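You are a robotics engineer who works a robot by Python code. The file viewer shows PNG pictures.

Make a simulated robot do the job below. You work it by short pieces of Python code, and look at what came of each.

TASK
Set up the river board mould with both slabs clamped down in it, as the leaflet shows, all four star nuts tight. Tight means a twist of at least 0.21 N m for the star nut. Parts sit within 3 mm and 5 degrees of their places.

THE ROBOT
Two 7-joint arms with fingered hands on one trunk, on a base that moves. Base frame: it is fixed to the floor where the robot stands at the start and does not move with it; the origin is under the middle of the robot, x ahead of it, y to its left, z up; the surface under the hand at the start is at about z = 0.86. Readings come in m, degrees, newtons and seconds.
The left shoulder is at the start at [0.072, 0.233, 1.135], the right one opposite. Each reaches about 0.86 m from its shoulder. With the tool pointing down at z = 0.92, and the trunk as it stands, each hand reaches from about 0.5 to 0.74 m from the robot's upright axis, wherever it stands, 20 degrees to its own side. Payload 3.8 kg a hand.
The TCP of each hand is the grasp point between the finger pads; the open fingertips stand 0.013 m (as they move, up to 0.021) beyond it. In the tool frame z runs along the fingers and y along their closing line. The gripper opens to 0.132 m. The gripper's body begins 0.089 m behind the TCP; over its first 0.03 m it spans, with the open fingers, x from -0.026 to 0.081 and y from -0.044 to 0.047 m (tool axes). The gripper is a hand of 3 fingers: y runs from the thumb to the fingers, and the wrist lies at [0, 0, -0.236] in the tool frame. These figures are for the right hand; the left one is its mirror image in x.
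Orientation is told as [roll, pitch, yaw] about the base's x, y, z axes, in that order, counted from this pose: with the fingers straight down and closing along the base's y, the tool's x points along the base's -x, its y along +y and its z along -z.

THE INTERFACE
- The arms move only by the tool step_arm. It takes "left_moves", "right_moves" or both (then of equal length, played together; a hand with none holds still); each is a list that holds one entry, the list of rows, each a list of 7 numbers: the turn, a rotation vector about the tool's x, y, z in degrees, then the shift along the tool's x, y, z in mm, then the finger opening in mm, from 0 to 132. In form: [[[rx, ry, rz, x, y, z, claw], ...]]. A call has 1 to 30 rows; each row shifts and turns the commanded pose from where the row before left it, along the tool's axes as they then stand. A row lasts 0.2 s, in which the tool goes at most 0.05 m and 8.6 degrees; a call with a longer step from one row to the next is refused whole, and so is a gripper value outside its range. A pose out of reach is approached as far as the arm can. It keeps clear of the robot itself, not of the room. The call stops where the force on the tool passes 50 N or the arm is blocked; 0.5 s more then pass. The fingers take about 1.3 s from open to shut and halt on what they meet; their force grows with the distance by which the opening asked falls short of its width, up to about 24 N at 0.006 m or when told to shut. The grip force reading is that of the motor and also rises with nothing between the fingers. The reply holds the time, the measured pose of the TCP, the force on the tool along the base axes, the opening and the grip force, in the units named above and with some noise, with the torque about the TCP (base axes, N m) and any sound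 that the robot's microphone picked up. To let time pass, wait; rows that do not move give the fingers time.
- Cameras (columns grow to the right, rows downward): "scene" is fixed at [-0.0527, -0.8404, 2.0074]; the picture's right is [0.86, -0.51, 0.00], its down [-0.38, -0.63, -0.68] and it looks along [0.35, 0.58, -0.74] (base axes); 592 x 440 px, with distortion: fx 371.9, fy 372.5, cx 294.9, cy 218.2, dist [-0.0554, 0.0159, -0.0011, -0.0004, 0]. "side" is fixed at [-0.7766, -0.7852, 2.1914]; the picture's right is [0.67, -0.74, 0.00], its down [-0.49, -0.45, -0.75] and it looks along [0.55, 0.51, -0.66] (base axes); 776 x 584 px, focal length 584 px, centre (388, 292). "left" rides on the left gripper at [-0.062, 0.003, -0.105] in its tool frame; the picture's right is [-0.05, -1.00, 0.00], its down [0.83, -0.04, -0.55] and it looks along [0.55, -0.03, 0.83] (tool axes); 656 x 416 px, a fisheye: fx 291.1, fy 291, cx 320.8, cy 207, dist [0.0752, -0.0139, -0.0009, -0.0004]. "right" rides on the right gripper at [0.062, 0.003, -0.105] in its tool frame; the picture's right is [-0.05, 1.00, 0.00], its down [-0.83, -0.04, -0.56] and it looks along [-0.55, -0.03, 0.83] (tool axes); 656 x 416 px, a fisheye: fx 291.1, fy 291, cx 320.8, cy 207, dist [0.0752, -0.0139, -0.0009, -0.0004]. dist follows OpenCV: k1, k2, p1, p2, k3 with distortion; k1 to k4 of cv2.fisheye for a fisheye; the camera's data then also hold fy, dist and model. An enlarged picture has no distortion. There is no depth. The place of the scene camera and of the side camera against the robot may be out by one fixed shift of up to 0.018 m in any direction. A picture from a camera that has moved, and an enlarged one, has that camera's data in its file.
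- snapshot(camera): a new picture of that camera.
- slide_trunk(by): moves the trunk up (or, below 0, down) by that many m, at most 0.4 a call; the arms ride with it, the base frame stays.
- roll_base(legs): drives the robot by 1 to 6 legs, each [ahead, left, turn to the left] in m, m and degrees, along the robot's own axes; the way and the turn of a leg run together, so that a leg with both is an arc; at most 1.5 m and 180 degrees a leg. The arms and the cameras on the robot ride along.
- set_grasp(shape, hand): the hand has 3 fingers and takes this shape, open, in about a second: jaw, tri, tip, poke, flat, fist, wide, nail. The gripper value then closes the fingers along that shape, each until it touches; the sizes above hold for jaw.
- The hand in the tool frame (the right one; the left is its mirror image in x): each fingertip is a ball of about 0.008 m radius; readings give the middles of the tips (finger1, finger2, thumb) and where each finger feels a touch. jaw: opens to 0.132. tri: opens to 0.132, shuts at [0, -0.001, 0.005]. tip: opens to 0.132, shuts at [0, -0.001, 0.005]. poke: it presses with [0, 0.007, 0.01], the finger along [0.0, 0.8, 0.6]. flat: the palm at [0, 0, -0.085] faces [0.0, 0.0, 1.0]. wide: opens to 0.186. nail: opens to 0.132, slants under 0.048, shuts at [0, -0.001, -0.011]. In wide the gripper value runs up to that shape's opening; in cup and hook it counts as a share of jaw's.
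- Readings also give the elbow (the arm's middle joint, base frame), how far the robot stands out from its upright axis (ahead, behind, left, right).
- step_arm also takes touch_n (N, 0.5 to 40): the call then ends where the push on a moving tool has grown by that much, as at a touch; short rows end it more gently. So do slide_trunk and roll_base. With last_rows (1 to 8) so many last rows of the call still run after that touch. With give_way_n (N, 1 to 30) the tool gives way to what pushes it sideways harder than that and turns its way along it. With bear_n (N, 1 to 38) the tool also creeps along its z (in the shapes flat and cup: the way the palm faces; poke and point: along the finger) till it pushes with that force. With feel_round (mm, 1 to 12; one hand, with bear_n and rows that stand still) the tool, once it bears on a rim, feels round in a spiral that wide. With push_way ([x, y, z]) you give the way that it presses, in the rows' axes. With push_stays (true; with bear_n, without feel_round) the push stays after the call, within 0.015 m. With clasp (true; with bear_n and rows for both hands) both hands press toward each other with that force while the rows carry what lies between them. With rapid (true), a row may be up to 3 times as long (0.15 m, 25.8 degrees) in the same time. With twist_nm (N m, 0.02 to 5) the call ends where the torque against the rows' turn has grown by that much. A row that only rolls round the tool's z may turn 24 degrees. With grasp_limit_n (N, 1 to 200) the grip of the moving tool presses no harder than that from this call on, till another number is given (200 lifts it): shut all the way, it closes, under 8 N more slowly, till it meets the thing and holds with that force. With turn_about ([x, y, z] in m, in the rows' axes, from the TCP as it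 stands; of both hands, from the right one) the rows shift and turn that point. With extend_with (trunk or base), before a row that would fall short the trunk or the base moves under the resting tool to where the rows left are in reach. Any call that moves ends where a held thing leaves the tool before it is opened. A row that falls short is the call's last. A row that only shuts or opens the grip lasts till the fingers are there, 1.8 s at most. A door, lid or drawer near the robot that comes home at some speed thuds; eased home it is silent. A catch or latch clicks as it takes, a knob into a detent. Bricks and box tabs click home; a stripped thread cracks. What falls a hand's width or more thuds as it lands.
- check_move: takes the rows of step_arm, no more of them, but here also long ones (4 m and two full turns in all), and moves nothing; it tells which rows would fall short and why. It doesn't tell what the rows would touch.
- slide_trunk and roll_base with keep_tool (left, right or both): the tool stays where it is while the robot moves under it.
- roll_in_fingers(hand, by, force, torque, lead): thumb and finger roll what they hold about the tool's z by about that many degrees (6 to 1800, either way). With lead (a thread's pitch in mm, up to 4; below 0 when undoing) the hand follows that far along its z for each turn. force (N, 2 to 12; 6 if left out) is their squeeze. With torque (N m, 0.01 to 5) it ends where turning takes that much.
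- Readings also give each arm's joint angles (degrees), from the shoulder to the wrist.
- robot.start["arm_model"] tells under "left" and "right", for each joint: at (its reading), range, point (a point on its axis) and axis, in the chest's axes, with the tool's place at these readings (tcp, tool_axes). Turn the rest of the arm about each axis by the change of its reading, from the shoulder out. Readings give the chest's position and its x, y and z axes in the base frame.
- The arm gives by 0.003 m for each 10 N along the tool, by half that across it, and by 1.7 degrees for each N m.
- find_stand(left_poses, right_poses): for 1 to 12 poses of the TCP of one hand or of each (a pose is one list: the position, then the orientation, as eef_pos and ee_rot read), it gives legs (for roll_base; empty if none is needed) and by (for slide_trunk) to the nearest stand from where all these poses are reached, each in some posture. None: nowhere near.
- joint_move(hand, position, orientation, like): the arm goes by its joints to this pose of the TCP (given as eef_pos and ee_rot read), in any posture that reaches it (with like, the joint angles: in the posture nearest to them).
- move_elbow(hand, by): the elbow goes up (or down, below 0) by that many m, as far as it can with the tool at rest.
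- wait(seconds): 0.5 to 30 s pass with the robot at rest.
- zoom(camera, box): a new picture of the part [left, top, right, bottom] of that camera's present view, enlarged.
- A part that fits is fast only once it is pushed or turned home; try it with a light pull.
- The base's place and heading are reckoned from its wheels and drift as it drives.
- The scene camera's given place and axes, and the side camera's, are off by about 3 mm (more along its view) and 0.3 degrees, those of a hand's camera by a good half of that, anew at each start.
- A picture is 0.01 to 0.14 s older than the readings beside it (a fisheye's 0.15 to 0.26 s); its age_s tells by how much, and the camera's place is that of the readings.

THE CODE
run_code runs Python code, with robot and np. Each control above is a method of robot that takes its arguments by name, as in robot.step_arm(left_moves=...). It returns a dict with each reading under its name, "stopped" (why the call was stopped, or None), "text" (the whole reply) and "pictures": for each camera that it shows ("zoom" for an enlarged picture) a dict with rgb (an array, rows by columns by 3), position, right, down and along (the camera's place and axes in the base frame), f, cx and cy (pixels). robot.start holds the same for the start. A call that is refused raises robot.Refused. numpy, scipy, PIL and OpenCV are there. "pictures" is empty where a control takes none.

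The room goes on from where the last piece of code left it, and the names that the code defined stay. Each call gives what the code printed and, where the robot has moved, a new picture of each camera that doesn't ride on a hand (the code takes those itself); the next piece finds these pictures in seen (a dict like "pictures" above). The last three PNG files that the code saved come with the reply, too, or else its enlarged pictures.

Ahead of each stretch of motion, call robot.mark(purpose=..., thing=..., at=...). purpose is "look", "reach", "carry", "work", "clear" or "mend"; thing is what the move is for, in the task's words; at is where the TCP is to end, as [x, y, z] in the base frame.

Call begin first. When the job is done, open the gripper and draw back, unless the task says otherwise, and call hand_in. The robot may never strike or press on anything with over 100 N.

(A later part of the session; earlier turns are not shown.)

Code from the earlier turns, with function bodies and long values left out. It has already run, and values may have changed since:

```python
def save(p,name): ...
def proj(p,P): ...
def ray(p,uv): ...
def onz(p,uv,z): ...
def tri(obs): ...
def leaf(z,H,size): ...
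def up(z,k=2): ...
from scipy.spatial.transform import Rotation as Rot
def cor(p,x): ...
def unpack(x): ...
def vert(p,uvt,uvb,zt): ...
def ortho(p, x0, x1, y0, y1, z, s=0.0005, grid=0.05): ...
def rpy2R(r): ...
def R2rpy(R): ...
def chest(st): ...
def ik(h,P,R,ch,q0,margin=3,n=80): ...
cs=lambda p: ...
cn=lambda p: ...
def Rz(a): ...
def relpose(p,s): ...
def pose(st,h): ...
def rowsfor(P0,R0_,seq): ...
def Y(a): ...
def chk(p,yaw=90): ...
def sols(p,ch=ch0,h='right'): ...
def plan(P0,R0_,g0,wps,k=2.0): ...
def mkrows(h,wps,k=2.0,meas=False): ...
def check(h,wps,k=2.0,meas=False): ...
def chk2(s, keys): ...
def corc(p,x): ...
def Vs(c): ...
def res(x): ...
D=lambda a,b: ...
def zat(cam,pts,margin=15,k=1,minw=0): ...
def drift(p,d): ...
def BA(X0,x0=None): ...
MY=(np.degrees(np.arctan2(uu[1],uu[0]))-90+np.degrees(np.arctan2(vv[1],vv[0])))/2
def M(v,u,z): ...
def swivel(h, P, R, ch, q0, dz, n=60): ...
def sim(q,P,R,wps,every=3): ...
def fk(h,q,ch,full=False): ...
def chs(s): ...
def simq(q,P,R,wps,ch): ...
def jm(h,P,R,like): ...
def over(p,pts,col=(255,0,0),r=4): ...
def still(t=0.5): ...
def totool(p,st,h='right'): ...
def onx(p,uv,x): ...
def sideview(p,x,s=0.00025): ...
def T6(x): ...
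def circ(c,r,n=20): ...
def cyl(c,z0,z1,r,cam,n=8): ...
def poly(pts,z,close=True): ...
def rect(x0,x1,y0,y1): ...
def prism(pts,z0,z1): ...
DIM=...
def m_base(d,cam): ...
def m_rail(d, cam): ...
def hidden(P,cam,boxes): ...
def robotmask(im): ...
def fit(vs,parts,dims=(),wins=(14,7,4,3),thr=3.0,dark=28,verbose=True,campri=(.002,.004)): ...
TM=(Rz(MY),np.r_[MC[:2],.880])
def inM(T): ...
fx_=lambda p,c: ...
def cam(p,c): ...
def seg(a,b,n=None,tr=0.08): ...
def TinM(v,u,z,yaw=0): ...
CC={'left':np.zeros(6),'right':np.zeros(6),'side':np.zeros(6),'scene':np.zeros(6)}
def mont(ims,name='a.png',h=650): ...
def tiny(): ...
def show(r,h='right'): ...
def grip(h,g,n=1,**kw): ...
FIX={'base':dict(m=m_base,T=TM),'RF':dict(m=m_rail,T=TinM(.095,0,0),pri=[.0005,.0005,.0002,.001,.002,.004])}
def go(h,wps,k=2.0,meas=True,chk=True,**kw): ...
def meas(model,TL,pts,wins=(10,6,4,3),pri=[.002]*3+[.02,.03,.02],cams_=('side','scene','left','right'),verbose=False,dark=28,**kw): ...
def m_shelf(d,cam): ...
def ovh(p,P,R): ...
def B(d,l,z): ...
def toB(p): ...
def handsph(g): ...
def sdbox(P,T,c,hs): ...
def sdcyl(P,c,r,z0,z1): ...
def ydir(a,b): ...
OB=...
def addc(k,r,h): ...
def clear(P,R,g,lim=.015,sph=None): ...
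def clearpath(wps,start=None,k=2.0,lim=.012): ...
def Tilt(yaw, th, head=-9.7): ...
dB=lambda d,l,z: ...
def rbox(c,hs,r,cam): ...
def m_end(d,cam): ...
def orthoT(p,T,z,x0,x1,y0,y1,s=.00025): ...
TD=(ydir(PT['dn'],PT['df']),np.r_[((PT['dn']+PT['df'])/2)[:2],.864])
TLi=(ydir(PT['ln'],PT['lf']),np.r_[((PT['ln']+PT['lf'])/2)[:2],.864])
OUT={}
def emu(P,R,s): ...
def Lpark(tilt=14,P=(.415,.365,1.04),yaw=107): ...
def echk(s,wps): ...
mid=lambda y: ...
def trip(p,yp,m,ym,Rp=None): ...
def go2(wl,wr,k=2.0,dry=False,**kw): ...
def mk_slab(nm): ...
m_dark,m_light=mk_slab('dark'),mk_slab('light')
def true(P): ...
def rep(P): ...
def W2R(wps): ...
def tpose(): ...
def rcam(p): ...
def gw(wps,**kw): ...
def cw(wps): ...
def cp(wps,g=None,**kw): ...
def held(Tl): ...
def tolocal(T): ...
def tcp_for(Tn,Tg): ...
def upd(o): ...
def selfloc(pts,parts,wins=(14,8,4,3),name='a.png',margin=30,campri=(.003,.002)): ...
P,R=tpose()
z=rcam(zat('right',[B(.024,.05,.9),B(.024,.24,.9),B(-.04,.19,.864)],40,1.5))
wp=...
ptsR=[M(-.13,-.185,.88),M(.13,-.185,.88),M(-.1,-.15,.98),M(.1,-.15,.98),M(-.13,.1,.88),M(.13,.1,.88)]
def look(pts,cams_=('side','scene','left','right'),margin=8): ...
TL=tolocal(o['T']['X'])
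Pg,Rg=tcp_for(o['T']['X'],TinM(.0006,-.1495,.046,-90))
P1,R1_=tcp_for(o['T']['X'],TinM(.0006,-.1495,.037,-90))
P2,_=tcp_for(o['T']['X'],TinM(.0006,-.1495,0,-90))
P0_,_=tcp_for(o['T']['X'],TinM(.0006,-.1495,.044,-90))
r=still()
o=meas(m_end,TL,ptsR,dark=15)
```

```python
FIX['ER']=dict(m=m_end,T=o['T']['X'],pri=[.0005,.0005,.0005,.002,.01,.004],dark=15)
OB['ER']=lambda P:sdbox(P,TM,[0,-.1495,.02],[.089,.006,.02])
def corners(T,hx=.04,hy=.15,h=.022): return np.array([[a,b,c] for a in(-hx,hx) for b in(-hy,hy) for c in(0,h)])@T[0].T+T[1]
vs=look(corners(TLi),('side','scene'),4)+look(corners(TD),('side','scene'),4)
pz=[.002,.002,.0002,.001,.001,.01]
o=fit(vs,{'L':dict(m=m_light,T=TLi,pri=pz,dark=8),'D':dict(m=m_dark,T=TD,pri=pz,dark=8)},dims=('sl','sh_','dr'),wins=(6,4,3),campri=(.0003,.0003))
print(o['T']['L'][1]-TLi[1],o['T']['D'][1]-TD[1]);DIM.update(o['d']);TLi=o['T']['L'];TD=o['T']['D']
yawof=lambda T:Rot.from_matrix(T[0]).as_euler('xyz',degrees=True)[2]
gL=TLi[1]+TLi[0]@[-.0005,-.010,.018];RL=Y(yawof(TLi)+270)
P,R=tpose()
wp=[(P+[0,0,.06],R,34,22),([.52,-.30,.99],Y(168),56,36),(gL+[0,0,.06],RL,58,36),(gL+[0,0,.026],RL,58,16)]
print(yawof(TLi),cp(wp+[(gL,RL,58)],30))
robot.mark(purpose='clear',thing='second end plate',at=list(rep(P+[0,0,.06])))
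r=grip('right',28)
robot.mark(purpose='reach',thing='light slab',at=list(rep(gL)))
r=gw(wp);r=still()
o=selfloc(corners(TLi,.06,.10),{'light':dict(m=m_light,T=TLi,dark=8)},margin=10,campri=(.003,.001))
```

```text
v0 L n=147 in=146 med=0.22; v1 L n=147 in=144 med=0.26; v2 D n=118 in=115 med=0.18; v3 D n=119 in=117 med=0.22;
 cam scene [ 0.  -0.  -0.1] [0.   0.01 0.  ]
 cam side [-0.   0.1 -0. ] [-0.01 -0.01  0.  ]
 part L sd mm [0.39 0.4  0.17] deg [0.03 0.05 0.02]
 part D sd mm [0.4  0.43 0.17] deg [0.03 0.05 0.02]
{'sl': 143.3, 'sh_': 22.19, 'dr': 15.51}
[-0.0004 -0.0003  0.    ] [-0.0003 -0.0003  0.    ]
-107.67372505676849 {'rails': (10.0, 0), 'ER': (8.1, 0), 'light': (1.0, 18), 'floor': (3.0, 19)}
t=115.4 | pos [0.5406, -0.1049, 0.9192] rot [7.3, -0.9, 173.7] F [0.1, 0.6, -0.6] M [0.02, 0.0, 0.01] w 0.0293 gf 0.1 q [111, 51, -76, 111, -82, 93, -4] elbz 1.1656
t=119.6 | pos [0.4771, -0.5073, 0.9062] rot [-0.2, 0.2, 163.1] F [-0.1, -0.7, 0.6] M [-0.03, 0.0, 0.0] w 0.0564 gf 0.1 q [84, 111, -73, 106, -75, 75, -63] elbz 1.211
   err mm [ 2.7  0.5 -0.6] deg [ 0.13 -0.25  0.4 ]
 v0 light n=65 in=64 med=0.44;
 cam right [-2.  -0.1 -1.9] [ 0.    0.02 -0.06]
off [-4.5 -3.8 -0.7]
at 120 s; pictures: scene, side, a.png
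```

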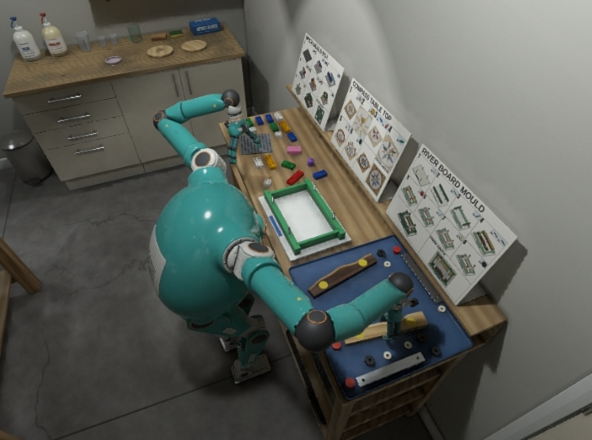

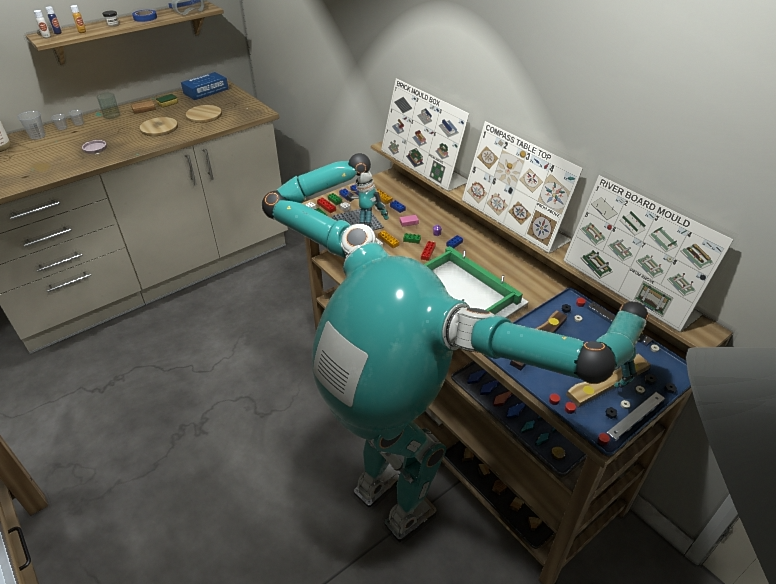

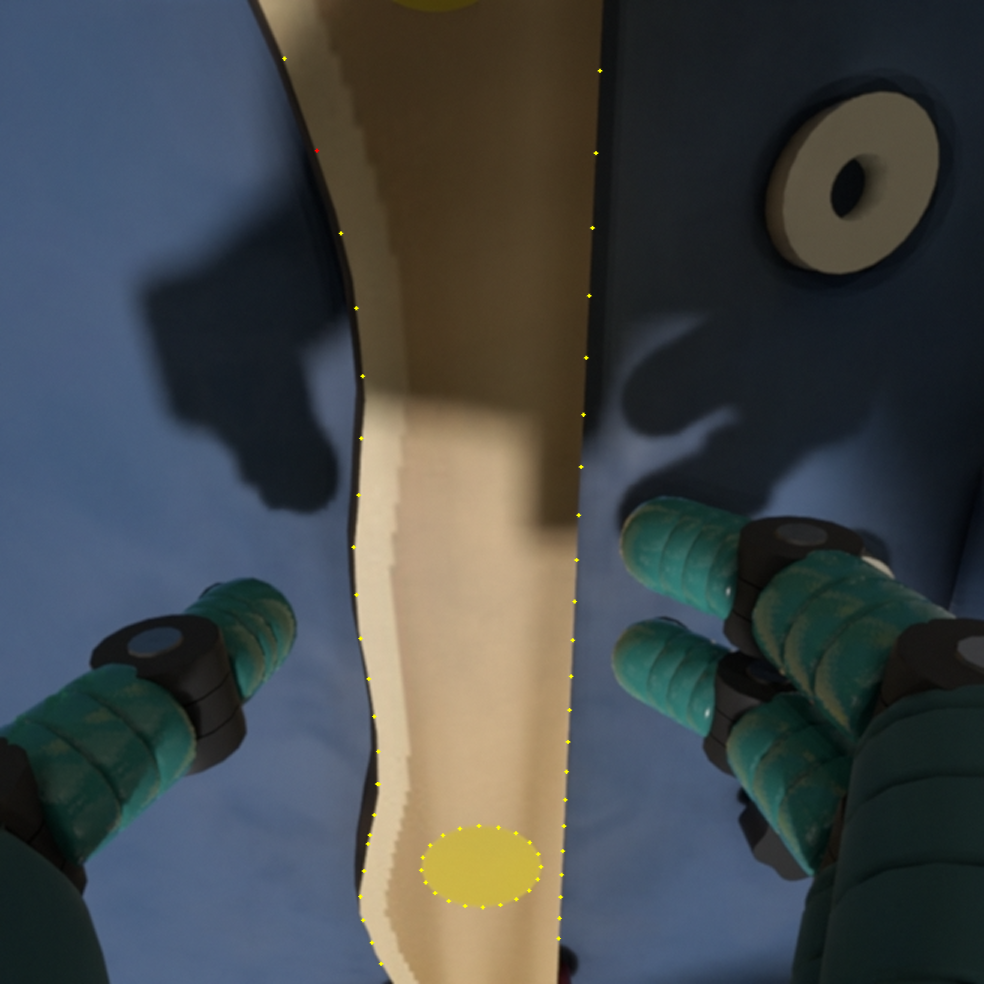

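```python
r=gw([(gL+[0,0,.0005],RL,58,5)],k=1,touch_n=4)
r=grip('right',0)
TL=tolocal(TLi);print(TL[1])
P,R=tpose()
Pg,Rg=tcp_for(held(TL),TinM(.022,.0007,.054,0))
del OB['light']
wp=[(P+[0,0,.04],R,0,14),([.50,-.36,.985],Y(185),0,32,7),([.52,-.15,1.0],Y(232),0,32,7),(Pg+[0,-.02,.04],Rg,0,30,7),(Pg,Rg,0,14,4)]
robot.mark(purpose='carry',thing='light slab into the mould',at=list(rep(Pg+[0,0,-.053])))
r=gw(wp);r=still();print(r['right_fingertips'],r['right_mean force'])
ptsS=[M(a,b,z) for a in(-.11,.11) for b in(-.17,.17) for z in(.88,.955)]
o=meas(m_light,TL,ptsS,wins=(25,14,8,4,3),pri=[.004]*3+[.03,.05,.03],verbose=True,dark=15);mont(o['ov'],h=560)
```

```text
t=121.6 | pos [0.4764, -0.5089, 0.8825] rot [0.2, 0.0, 162.6] F [0.0, -0.2, -0.1] M [0.03, 0.01, 0.0] w 0.0564 gf 0.1 q [82, 110, -74, 106, -76, 72, -61] elbz 1.2057
   err mm [-0.  -1.1 -0.7] deg [-0.19  0.06 -0.1 ]
t=123.1 | pos [0.4766, -0.5087, 0.8826] rot [0.1, 0.1, 162.6] F [0.0, 1.2, 0.3] M [0.02, -0.02, -0.04] w 0.0397 gf 23.7 q [82, 110, -74, 106, -76, 71, -61] elbz 1.2052
   > right_touch: [[0.011, 0.0223, 0.0052], [-0.0119, 0.0218, 0.0043], [-0.0006, -0.0226, 0.0049]]
[ 0.0095 -0.0004  0.0179]
t=128.6 | pos [0.529, 0.04, 0.953] rot [0.0, 0.0, -97.4] F [-0.2, 0.1, -1.6] M [-0.04, 0.0, 0.0] w 0.0396 gf 24.2 q [116, 32, -70, 100, -81, 93, -84] elbz 1.1705
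   > right_touch: [[0.0112, 0.0221, 0.0046], [-0.0125, 0.0217, 0.0056], [-0.0004, -0.0226, 0.0048]]
   err mm [-0.7  0.7  0.4] deg [-0.13  0.17  0.08]
[[0.0121, 0.0277, 0.0042], [-0.0119, 0.0272, 0.0048], [-0.0001, -0.0295, 0.0037]] [-0.22, -0.22, -1.86]
 v0 base n=21 in=16 med=0.22; v0 RF n=66 in=61 med=0.27; v0 RN n=24 in=13 med=1.27; v0 EL n=22 in=21 med=0.39; v0 ER n=10 in=6 med=0.63; v0 X n=104 in=97 med=0.30; v1 base n=122 in=121 med=0.15; v1 RF n=34 in=27 med=0.42; v1 RN n=78 in=73 med=0.33; v1 EL n=30 in=30 med=0.34; v1 X n=70 in=65 med=0.26; v2 base n=161 in=155 med=0.10; v2 RF n=79 in=76 med=0.37; v2 RN n=125 in=118 med=0.28; v2 EL n=58 in=58 med=0.12; v2 ER n=36 in=35 med=0.81; v2 X n=98 in=93 med=0.28; v3 base n=3 in=2 med=0.84; v3 RF n=52 in=49 med=0.31; v3 RN n=30 in=25 med=0.48; v3 ER n=33 in=32 med=0.34; v3 X n=57 in=49 med=0.56;
 cam left [-0.1  0.1 -0.2] [-0.01 -0.05  0.01]
 cam right [ 2.1  0.  -1.3] [-0.05 -0.03 -0.03]
 cam scene [-0.2  1.7 -0.9] [-0.04 -0.03 -0.02]
 cam side [-0.3  2.9 -1.1] [-0.01 -0.01 -0.08]
 part RF sd mm [0.11 0.12 0.12] deg [0.04 0.09 0.04]
 part RN sd mm [0.09 0.13 0.11] deg [0.04 0.1  0.03]
 part EL sd mm [0.12 0.26 0.13] deg [0.08 0.17 0.1 ]
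 part ER sd mm [0.23 0.21 0.18] deg [0.09 0.37 0.15]
 part X sd mm [0.09 0.11 0.11] deg [0.04 0.14 0.04]
part in mould (array([26.83, -0.03, 53.19]), array([-0.99, -1.31,  0.58]))
at 129 s; pictures: scene, side, t.png, a.png
```

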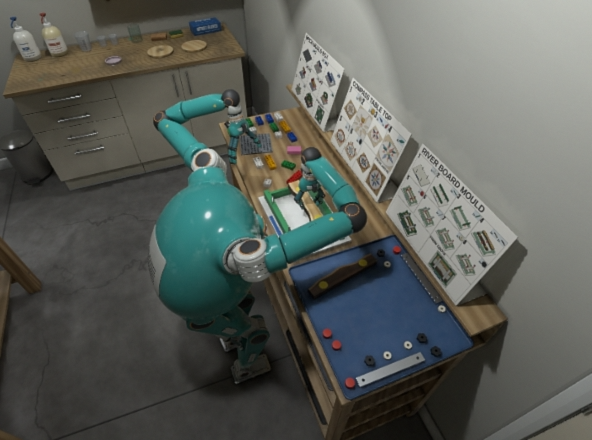

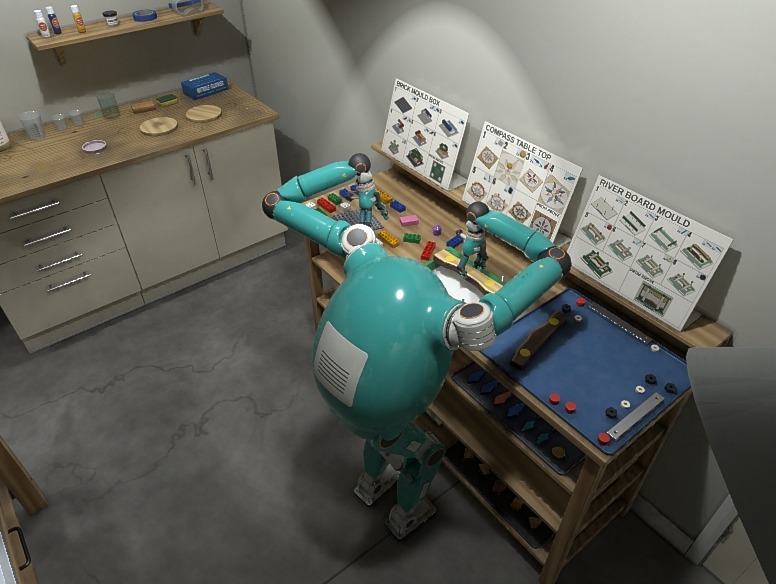

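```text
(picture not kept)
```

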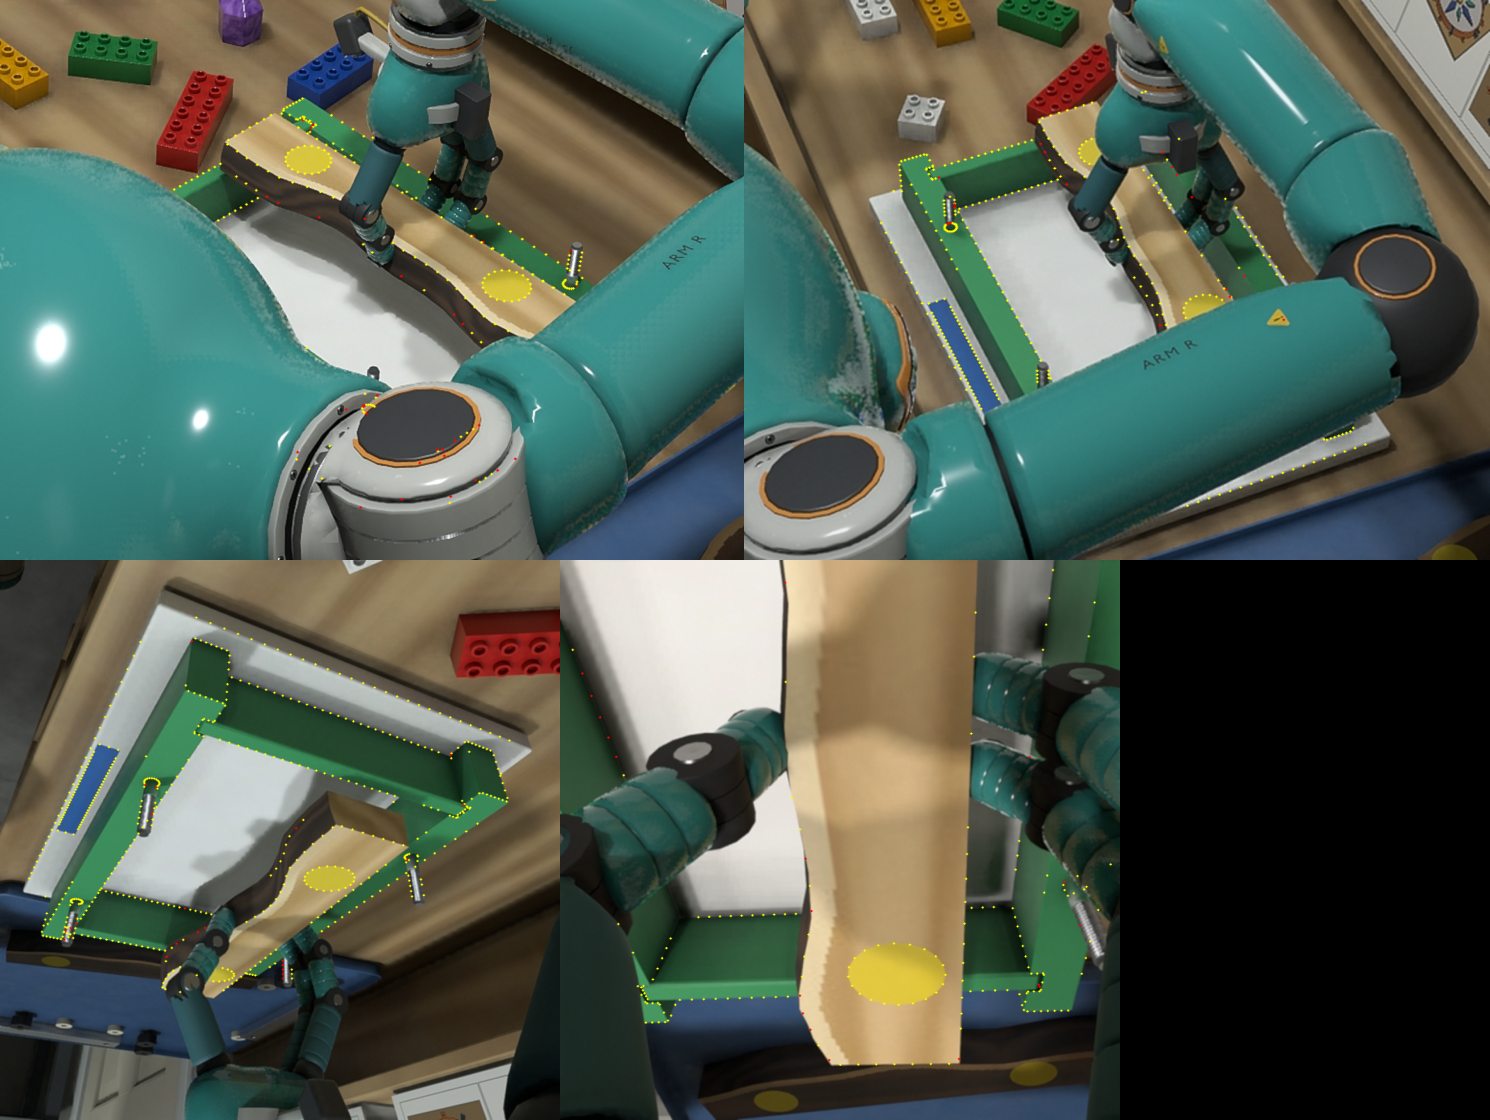

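```python
DIM['bark']=.003
def mk_slab(nm):
    yy,e=OUT[nm]
    def m(d,cam):
        L,h=d['sl'],d['sh_'];f=[seg((.021,-L,z),(.021,L,z)) for z in(0,h)]
        for s_,i in((-1,0),(1,-1)):
            f+=[seg((.021,s_*L,z),(e[i],s_*L,z)) for z in(0,h)]+[seg((.021,s_*L,0),(.021,s_*L,h),4)]
        tg=np.c_[np.gradient(e,yy),np.ones(len(e)),0*e];tg/=np.linalg.norm(tg,axis=1)[:,None]
        f+=[(np.c_[e,yy,0*e+h],tg)]+[circ((0,s_*.09,h+.0003),d['dr']) for s_ in(-1,1)]
        b=[(((.021+x+.001)/2,y,h/2),((.021-x-.001)/2,.0053 if abs(y)<.139 else .0032,h/2)) for x,y in zip(e,yy)]
        return f,b
    return m
m_dark,m_light=mk_slab('dark'),mk_slab('light')
def gap(o,v):
    out=[]
    for k,s_ in(('EL',-1),('ER',1)):
        T=o['T'][k];out.append([((T[1]+T[0]@[0,-0+v,z]-TM[1])@TM[0])[1]*1000+s_*6 for z in(0,.038)])
    return np.round(out,2)
print(gap(o,.022))
for k in('EL','ER'): FIX[k]['T']=o['T'][k]
TL=tolocal(o['T']['X']);print(TL[1])
uc=gap(o,.022)[:,1].mean()/1000
Pg,Rg=tcp_for(o['T']['X'],TinM(.023,uc,.044,0))
r=gw([(Pg,Rg,0,4,1)],k=1);r=still()
o=meas(m_light,TL,ptsS,dark=15);print(gap(o,.022))
```

```text
[[ 144.45  144.52]
 [-143.6  -144.29]]
[0.0081 0.0031 0.0182]
t=130.2 | pos [0.5269, 0.0406, 0.9442] rot [-1.3, 1.1, -98.0] F [-1.0, -0.7, -2.2] M [0.0, -0.02, 0.01] w 0.0396 gf 23.9 q [115, 32, -70, 101, -82, 91, -83] elbz 1.1611
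   > right_touch: [[0.0119, 0.0215, 0.0043], [-0.0122, 0.0212, 0.0054], [-0.0004, -0.0237, 0.0048]]
   err mm [1.4 0.4 0.2] deg [ 0.02 -0.02 -0.02]
part in mould (array([23.07, -0.63, 43.74]), array([ 0.01, -0.18,  0.04]))
[[ 144.46  144.51]
 [-143.78 -144.41]]
at 131 s; pictures: scene, side, t.png
```

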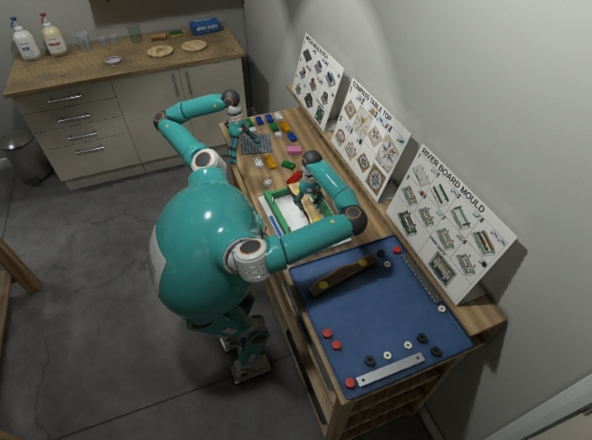

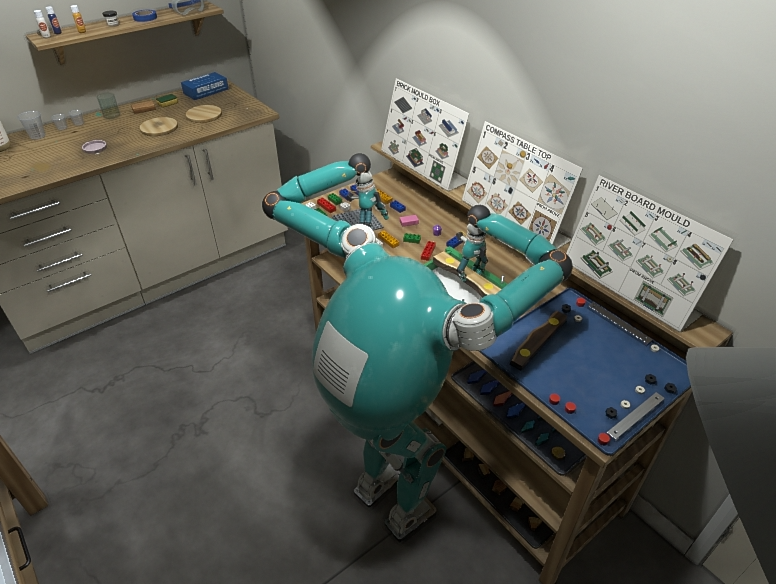

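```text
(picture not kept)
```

```python
Tn=o['T']['X']
P0_,R1_=tcp_for(Tn,TinM(.023,.0001,.042,0));P1,_=tcp_for(Tn,TinM(.023,.0001,.035,0));P2,_=tcp_for(Tn,TinM(.023,.0002,-.001,0))
print(clear(P2+[0,0,.002],R1_,43),clear(P2+[0,0,.002],R1_,52))
r=gw([(P0_,R1_,0,1.5,1),(P1,R1_,0,2.5,1),(P2,R1_,0,5)],k=1,touch_n=3.5);r=still();print(r['right_mean force'],r['right_moment'])
o=meas(m_light,TL,ptsS,dark=15);save(o['ov'][2],'a.png')
```

```text
{'rails': 7.8, 'plate': 6.2} {'rails': 4.7, 'plate': 6.1}
t=134.0 | pos [0.5261, 0.0413, 0.9013] rot [-1.7, 1.3, -97.9] F [0.6, 0.6, -0.5] M [-0.01, 0.0, 0.02] w 0.0396 gf 24.2 q [111, 31, -73, 101, -86, 88, -83] elbz 1.1391
   > right_touch: [[0.0108, 0.0216, 0.0052], [-0.012, 0.0216, 0.0053], [-0.0005, -0.0231, 0.005]]
   > stopped in row 13 (right hand): the force on the tool changed by as much as was asked; the commanded pose now lies on the row's line, as far along as the tool got
[-0.32, -0.07, -1.76] [-0.01, -0.03, -0.02]
part in mould (array([22.95,  1.01,  1.02]), array([0.02, 0.21, 0.07]))
at 135 s; pictures: scene, side, t.png, a.png
```

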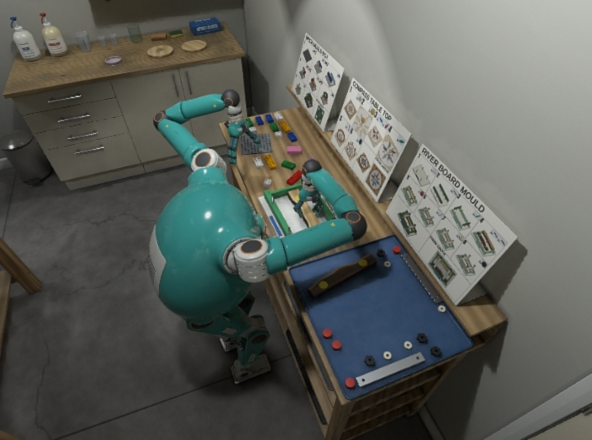

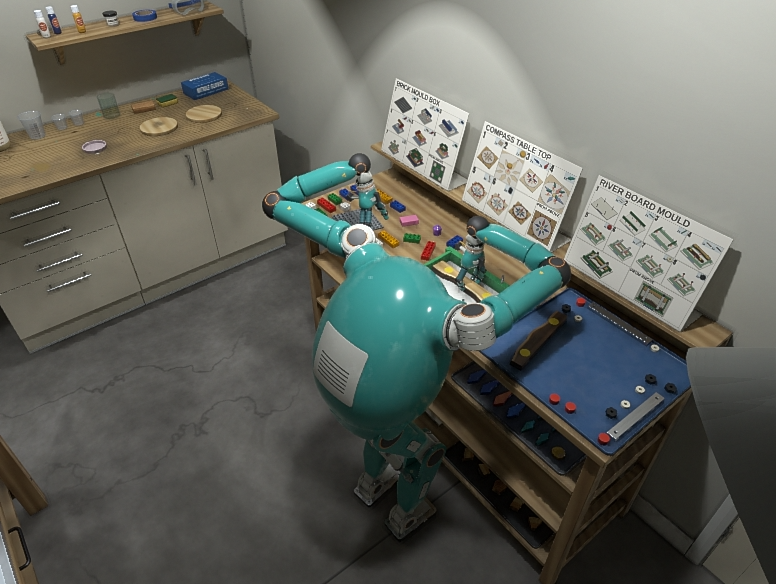

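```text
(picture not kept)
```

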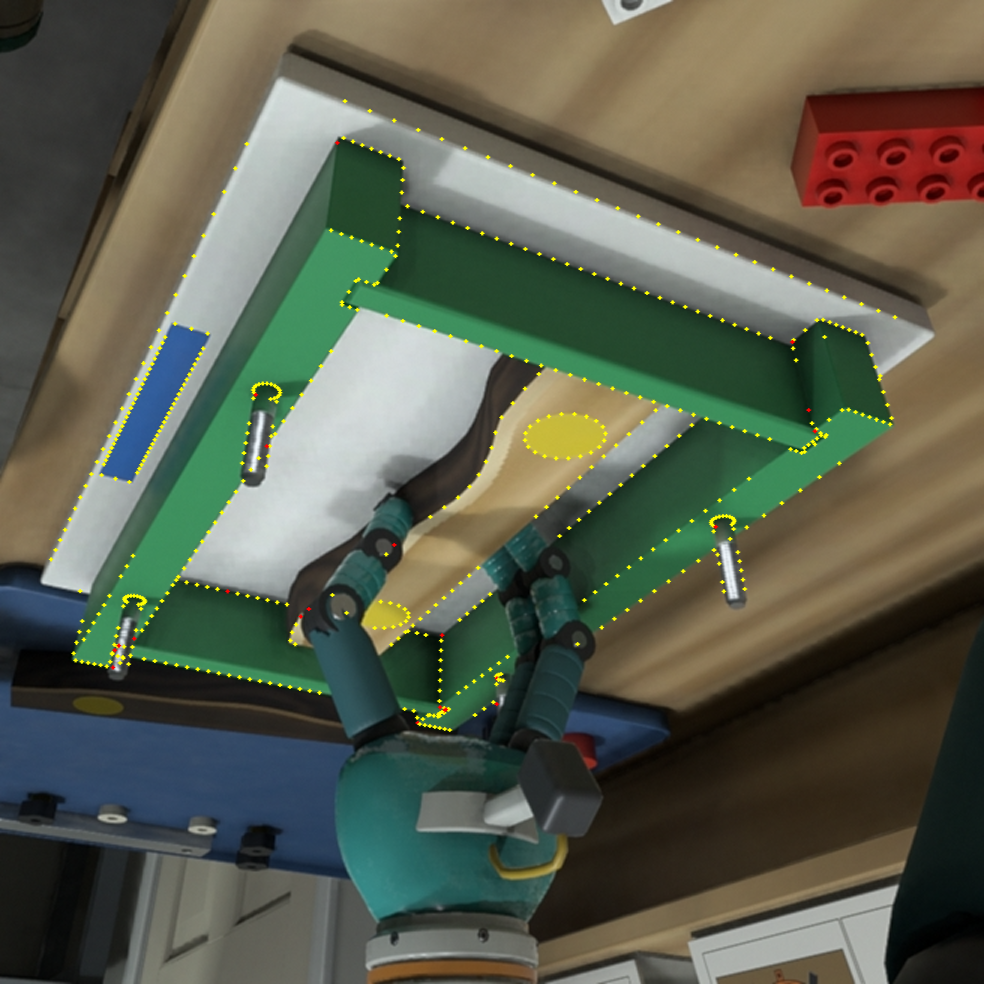

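```python
Tn=o['T']['X']
def thumbpose(v,u,z,beta,g,sgn):
    # sgn=+1: push toward +v (yaw 262), -1: toward -v (yaw 82)
    R=Rot.from_rotvec(-sgn*np.radians(beta)*(TM[0]@[0,1,0])).as_matrix()@Y(MY+180+90*sgn)
    return M(v,u,z)-R@[0,-(g/2000+.0085),.004],R,g
def slabsdf(nm,T):
    yy,e=OUT[nm]
    return lambda P:np.min([sdbox(P,T,[(.021+x-.0015)/2,y,.011],[(.021-x+.0015)/2,.005,.011]) for x,y in zip(e,yy)],0)
OB['light']=slabsdf('light',Tn)
P,R=tpose();tt=(P+R@[0,-(.026+.0085),.004]-TM[1])@TM[0];print(tt)
u0=tt[1];zt=.8950
wp=[thumbpose(tt[0],u0,zt+.001,10,54,1)+(8,4),thumbpose(tt[0]+.001,u0,zt,20,60,1)+(8,4),thumbpose(tt[0]+.002,u0,zt,30,72,1)+(8,4)]
push=[thumbpose(.037,u0,zt,30,72,1)+(5,)]
print(cp(wp,52,k=1));del OB['light'];print(clearpath(push,start=wp[-1][:3],k=1));print(cw(wp+push));tiny()
```

```text
[-0.0132 -0.0071  0.0171]
{'rails': (4.4, 0), 'plate': (5.6, 0), 'light': (2.7, 8)}
{'plate': (6.3, 0), 'rails': (10.4, 3)}
(20, 'every row is in reach')
at 135 s; pictures: scene, side, t.png
```

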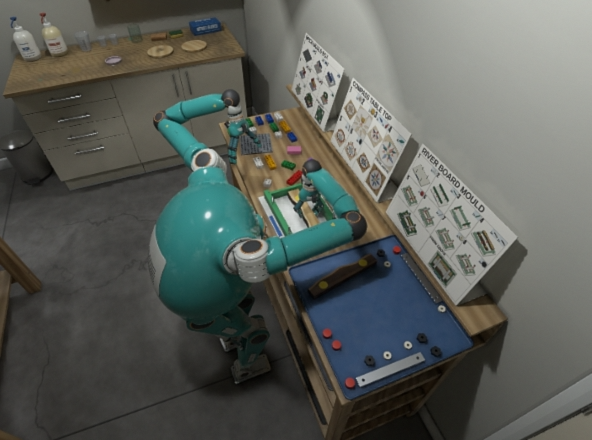

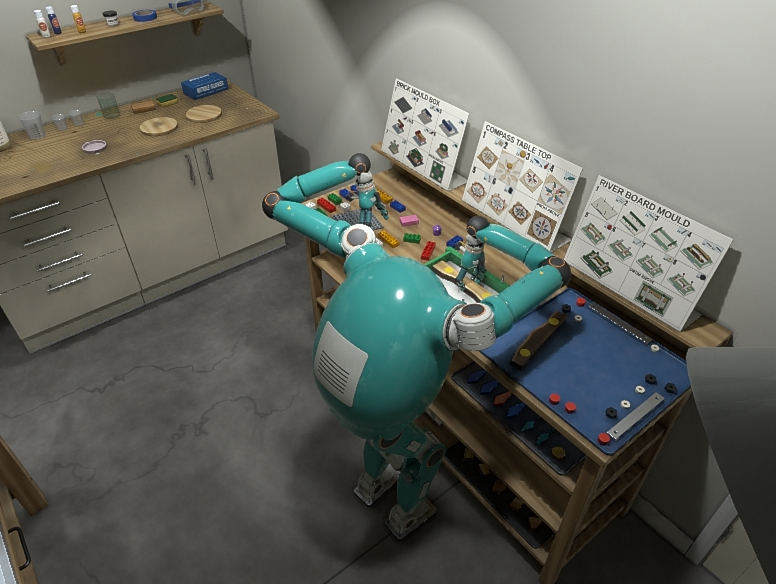

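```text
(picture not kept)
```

```python
robot.mark(purpose='work',thing='light slab against the far rail',at=list(rep(push[-1][0])))
r=grip('right',51)
r=gw(wp+push,k=1,touch_n=6);r=still();print(r['right_mean force'],r['right_fingertips'])
P,R=tpose();print((P+R@np.array(r['right_fingertips'][2])-TM[1])@TM[0])
vs=look(ptsS)
o=fit(vs,{**FIX,'X':dict(m=m_light,T=TinM(.062,.0007,.001),pri=[.005,.001,.0005,.002,.003,.01],dark=15)},wins=(20,10,6,4,3),verbose=False);upd(o);print(inM(o['T']['X']),inM(o['T']['RF']));save(o['ov'][2],'a.png')
```

```text
t=135.8 | pos [0.5262, 0.0413, 0.9012] rot [-1.7, 1.3, -98.0] F [0.4, 0.2, 0.1] M [0.02, 0.04, 0.01] w 0.0501 gf 0.0 q [111, 31, -73, 101, -86, 88, -83] elbz 1.1391
t=140.1 | pos [0.5757, 0.034, 0.9229] rot [29.8, 0.0, -97.4] F [-5.2, -0.8, 2.3] M [0.0, 0.25, 0.05] w 0.0737 gf 0.2 q [119, 30, -82, 113, -111, 90, -68] elbz 1.1771
   > right_touch: [-, -, [-0.0012, -0.0432, 0.0081]]
   err mm [-2.2 -1.   0.9] deg [ 0.03  0.2  -0.01]
[-5.24, -0.51, 2.87] [[0.0123, 0.0441, 0.0043], [-0.0128, 0.0437, 0.0049], [-0.0001, -0.0473, 0.0041]]
[ 0.0318 -0.0081  0.014 ]
(array([63.76,  0.03,  0.93]), array([ 0.02, -0.11, -0.04])) (array([95.77,  0.7 ,  1.14]), array([ 0.04, -0.36,  0.01]))
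at 141 s; pictures: scene, side, a.png
```

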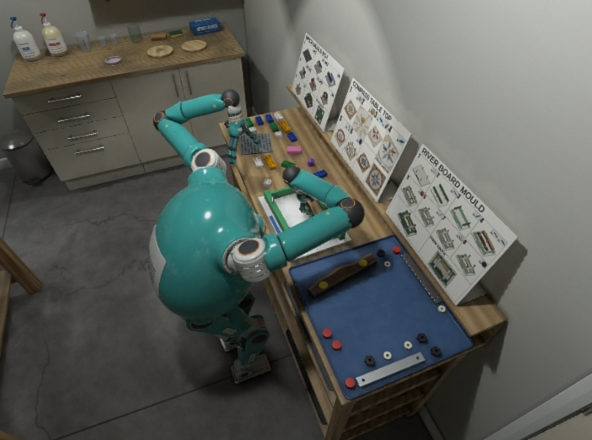

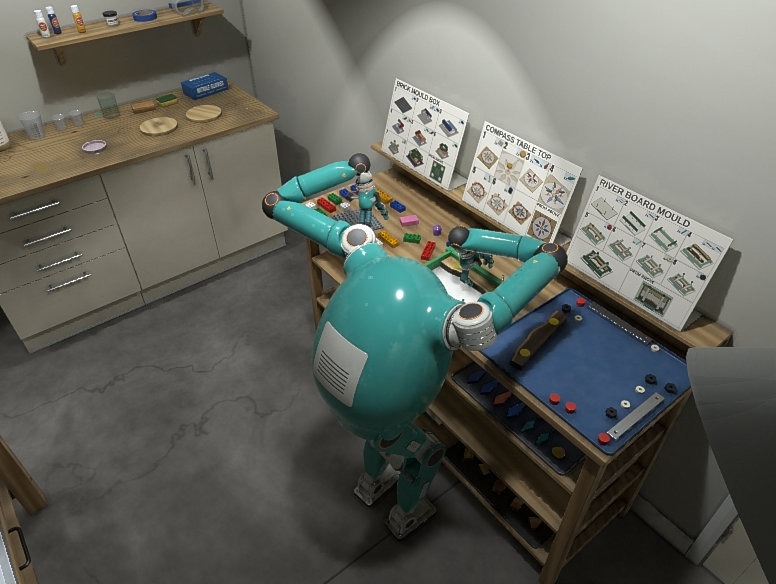

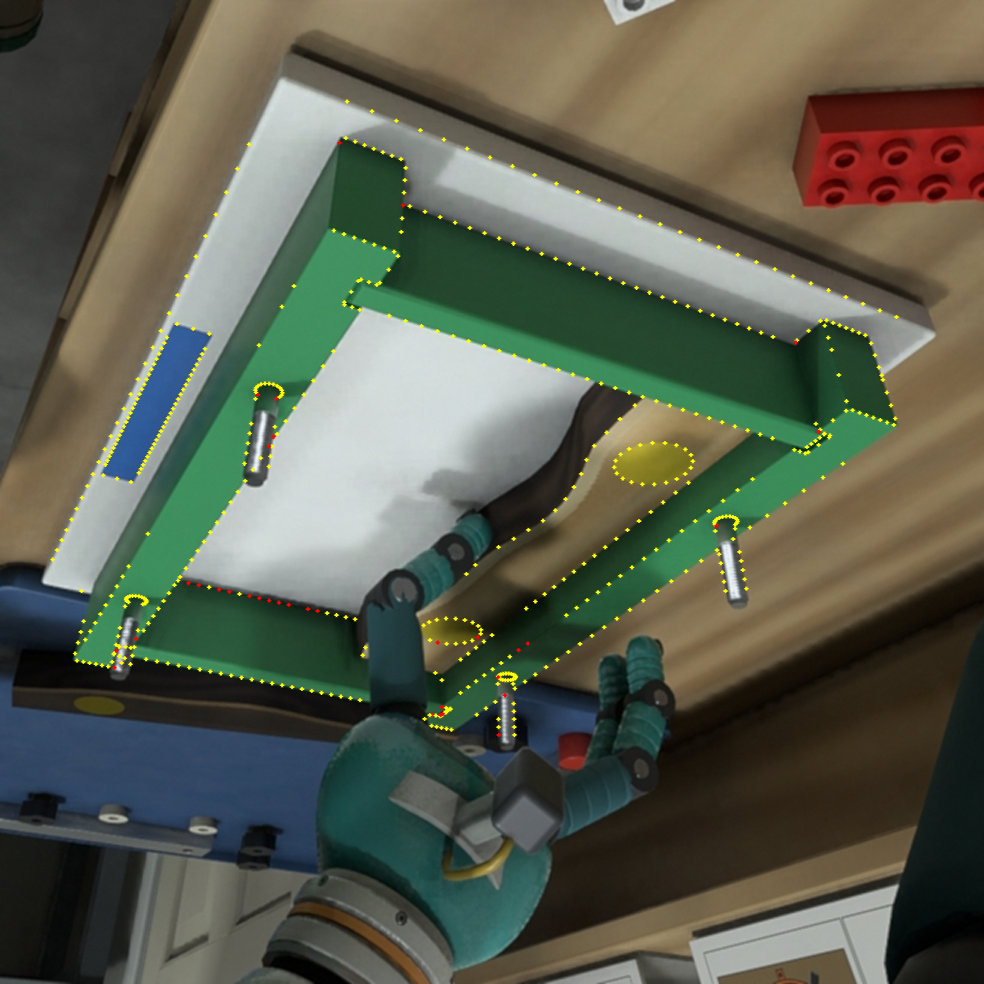

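```python
FIX['light']=dict(m=m_light,T=o['T']['X'],pri=[.0005,.0005,.0003,.001,.002,.002],dark=15);FIX['RF']['T']=o['T']['RF']
OB['light']=slabsdf('light',o['T']['X']);OB['dark']=slabsdf('dark',TD)
P,R=tpose()
gD=TD[1]+TD[0]@[-.006,-.001,.018];RD=Y(yawof(TD)+270)
wp=[(P+TM[0]@[-.008,0,.006],R,72,8),(P+TM[0]@[-.02,0,.07],Rot.from_rotvec(np.radians(12)*(TM[0]@[0,1,0])).as_matrix()@R,72,25,6),([.51,-.12,1.01],Y(215),68,32,7),(gD+[0,0.01,.075],RD,68,30,7),(gD+[0,0,.026],RD,68,16)]
print(cp(wp+[(gD,RD,68)]))
robot.mark(purpose='reach',thing='dark slab',at=list(rep(gD)))
r=gw(wp);r=still()
o=selfloc(corners(TD,.06,.10),{'dark':dict(m=m_dark,T=TD,dark=8)},margin=10,campri=(.003,.001))
```

```text
{'plate': (8.5, 0), 'light': (-2.4, 0), 'dark': (6.8, 21), 'floor': (3.0, 21)}
t=145.4 | pos [0.4879, -0.2615, 0.9084] rot [0.1, 0.3, -178.3] F [0.9, 1.1, 0.8] M [0.01, 0.0, -0.01] w 0.0692 gf 0.1 q [97, 86, -70, 130, -83, 83, -30] elbz 1.1732
   err mm [ 1.8 -0.9  0.4] deg [-0.09 -0.3  -0.28]
 v0 dark n=69 in=69 med=0.27;
 cam right [-1.6 -1.  -0.3] [ 0. -0.  0.]
off [-2.5 -5.3 -0.2]
at 146 s; pictures: scene, side, a.png
```

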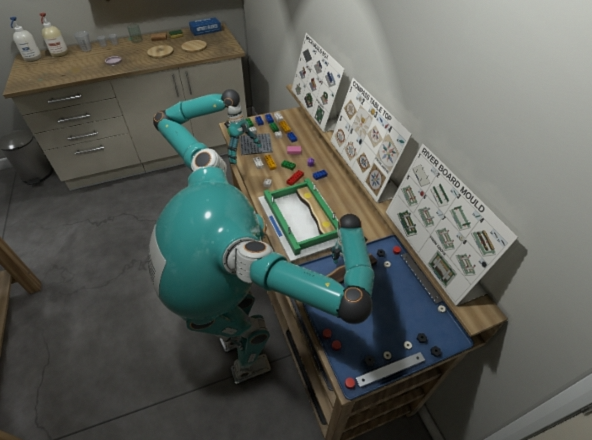

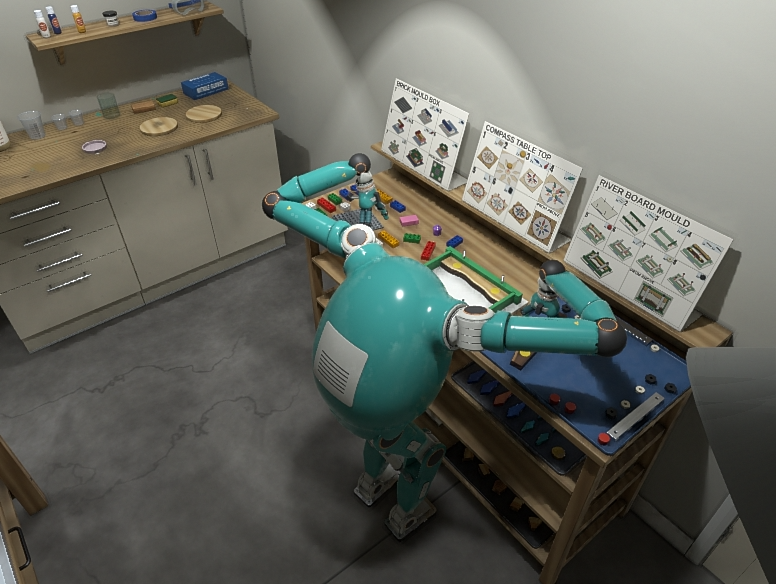

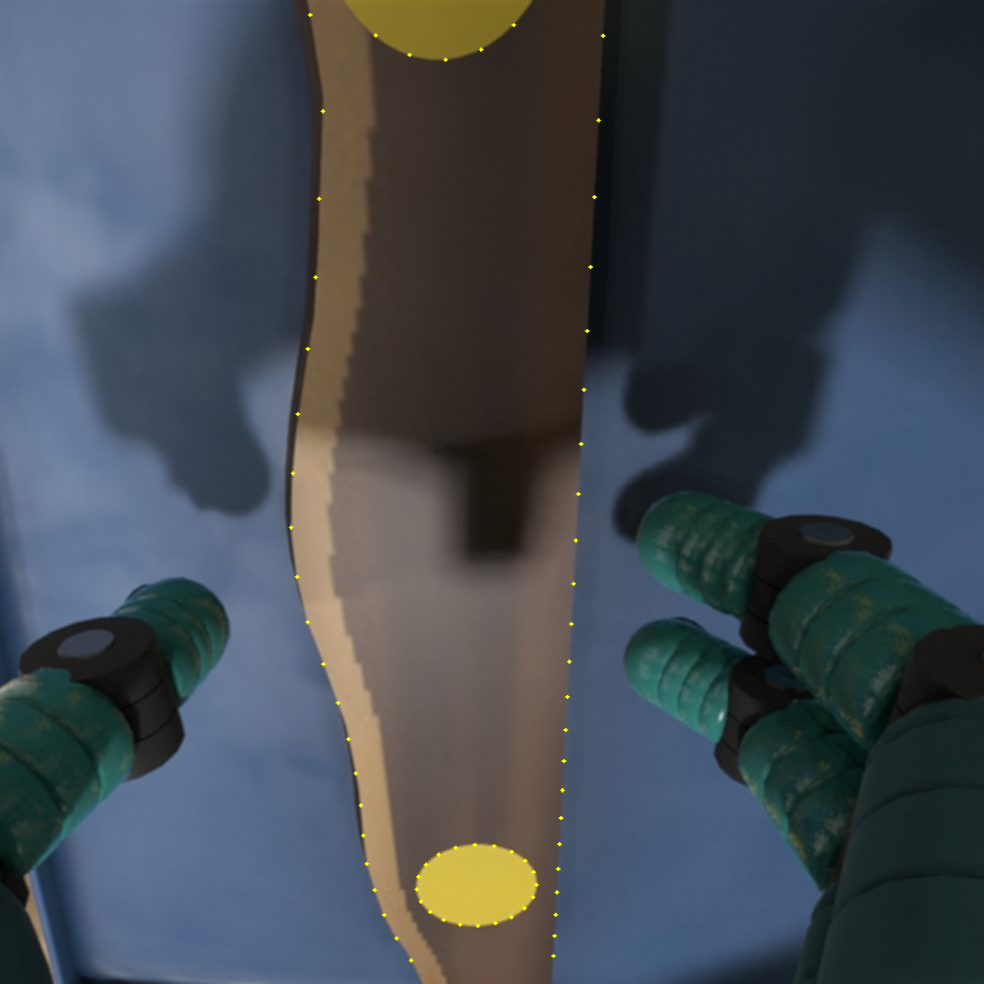

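```python
r=gw([(gD+[0,0,.0005],RD,68,5)],k=1,touch_n=4)
r=grip('right',0)
TL=tolocal(TD);print(TL[1])
P,R=tpose()
Pg,Rg=tcp_for(held(TL),TinM(-.025,.0002,.054,180))
del OB['dark']
wp=[(P+[0,0,.045],R,0,14),([.49,-.22,.99],Y(160),0,26,7),([.49,-.09,1.0],Y(112),0,26,7),(Pg+[0,-.02,.04],Rg,0,28,7),(Pg,Rg,0,14,4)]
robot.mark(purpose='carry',thing='dark slab into the mould',at=list(rep(Pg+[0,0,-.053])))
r=gw(wp);r=still();print(r['right_fingertips'],r['right_mean force'])
o=meas(m_dark,TL,ptsS,wins=(25,14,8,4,3),pri=[.004]*3+[.03,.05,.03],verbose=True,dark=15);mont(o['ov'],h=500);print(gap(o,.022))
```

```text
t=147.6 | pos [0.4865, -0.2586, 0.8828] rot [0.1, 0.3, -177.8] F [-0.1, -0.9, -0.3] M [-0.01, 0.0, 0.02] w 0.0692 gf 0.0 q [96, 85, -74, 130, -86, 80, -30] elbz 1.1651
   err mm [-1.2  0.9  0.1] deg [-0.09 -0.3   0.22]
t=149.1 | pos [0.4864, -0.2586, 0.883] rot [0.0, 0.3, -177.8] F [0.4, -0.8, -0.6] M [0.05, 0.02, -0.01] w 0.0499 gf 24.1 q [96, 85, -74, 130, -86, 80, -30] elbz 1.1651
   > right_touch: [[0.0121, 0.0285, 0.0051], [-0.0111, 0.0278, 0.0047], [0.0015, -0.0268, 0.0056]]
[0.0022 0.007  0.0188]
t=153.9 | pos [0.4921, 0.0568, 0.9523] rot [0.2, 0.1, 82.6] F [0.1, -0.7, -1.2] M [-0.02, -0.01, 0.03] w 0.0495 gf 24.5 q [126, 31, -81, 105, -74, 82, 101] elbz 1.224
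   > right_touch: [[0.012, 0.0279, 0.0048], [-0.0102, 0.0283, 0.0047], [0.0009, -0.0274, 0.0049]]
   err mm [ 3.1 -0.5 -0.7] deg [ 0.26  0.18 -0.23]
[[0.0126, 0.0326, 0.0049], [-0.0122, 0.034, 0.0047], [0.001, -0.033, 0.0039]] [0.06, 0.32, -1.94]
 v0 base n=12 in=7 med=0.89; v0 RF n=58 in=53 med=0.22; v0 RN n=23 in=16 med=1.23; v0 EL n=12 in=12 med=1.15; v0 ER n=6 in=3 med=1.32; v0 light n=27 in=27 med=0.07; v0 X n=109 in=106 med=0.18; v1 base n=124 in=121 med=0.16; v1 RF n=78 in=75 med=0.32; v1 RN n=86 in=81 med=0.32; v1 EL n=16 in=16 med=0.41; v1 ER n=30 in=27 med=0.10; v1 light n=20 in=17 med=0.45; v1 X n=37 in=37 med=0.17; v2 base n=160 in=157 med=0.10; v2 RF n=146 in=134 med=0.28; v2 RN n=129 in=121 med=0.30; v2 EL n=61 in=61 med=0.11; v2 ER n=30 in=21 med=0.81; v2 light n=55 in=53 med=0.11; v2 X n=103 in=101 med=0.25; v3 base n=5 in=4 med=0.27; v3 RF n=30 in=25 med=0.49; v3 RN n=57 in=53 med=0.61; v3 EL n=32 in=31 med=0.24; v3 light n=43 in=43 med=0.27; v3 X n=61 in=57 med=0.37;
 cam left [0.  0.1 0. ] [-0.01 -0.    0.01]
 cam right [ 0.6  1.9 -0.3] [0.01 0.22 0.13]
 cam scene [-0.8  1.3 -1. ] [-0.03 -0.05 -0.03]
 cam side [-1.4  0.8 -1.5] [-0.02 -0.07 -0.02]
 part RF sd mm [0.11 0.11 0.1 ] deg [0.03 0.1  0.04]
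 part RN sd mm [0.08 0.11 0.1 ] deg [0.03 0.09 0.03]
 part EL sd mm [0.11 0.17 0.11] deg [0.06 0.17 0.07]
 part ER sd mm [0.15 0.4  0.16] deg [0.08 0.43 0.12]
 part light sd mm [0.12 0.14 0.12] deg [0.04 0.1  0.05]
 part X sd mm [0.09 0.11 0.11] deg [0.04 0.14 0.04]
part in mould (array([-21.48,   4.  ,  52.99]), array([  0.05,  -1.53, 179.3 ]))
[[ 144.87  145.01]
 [-143.6  -144.56]]
at 154 s; pictures: scene, side, t.png, a.png
```

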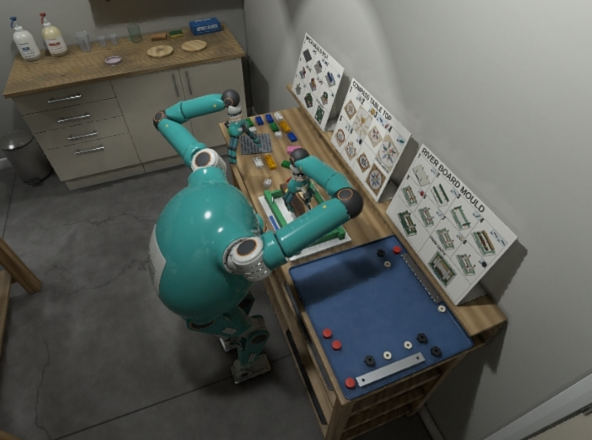

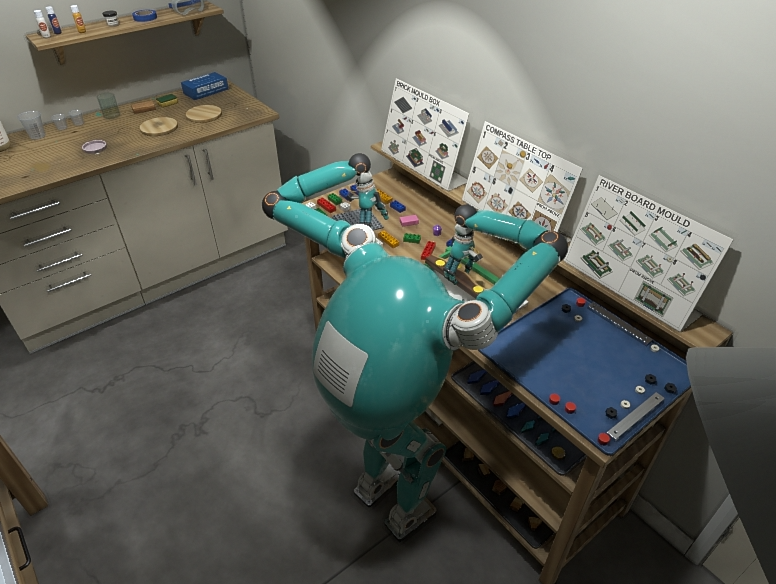

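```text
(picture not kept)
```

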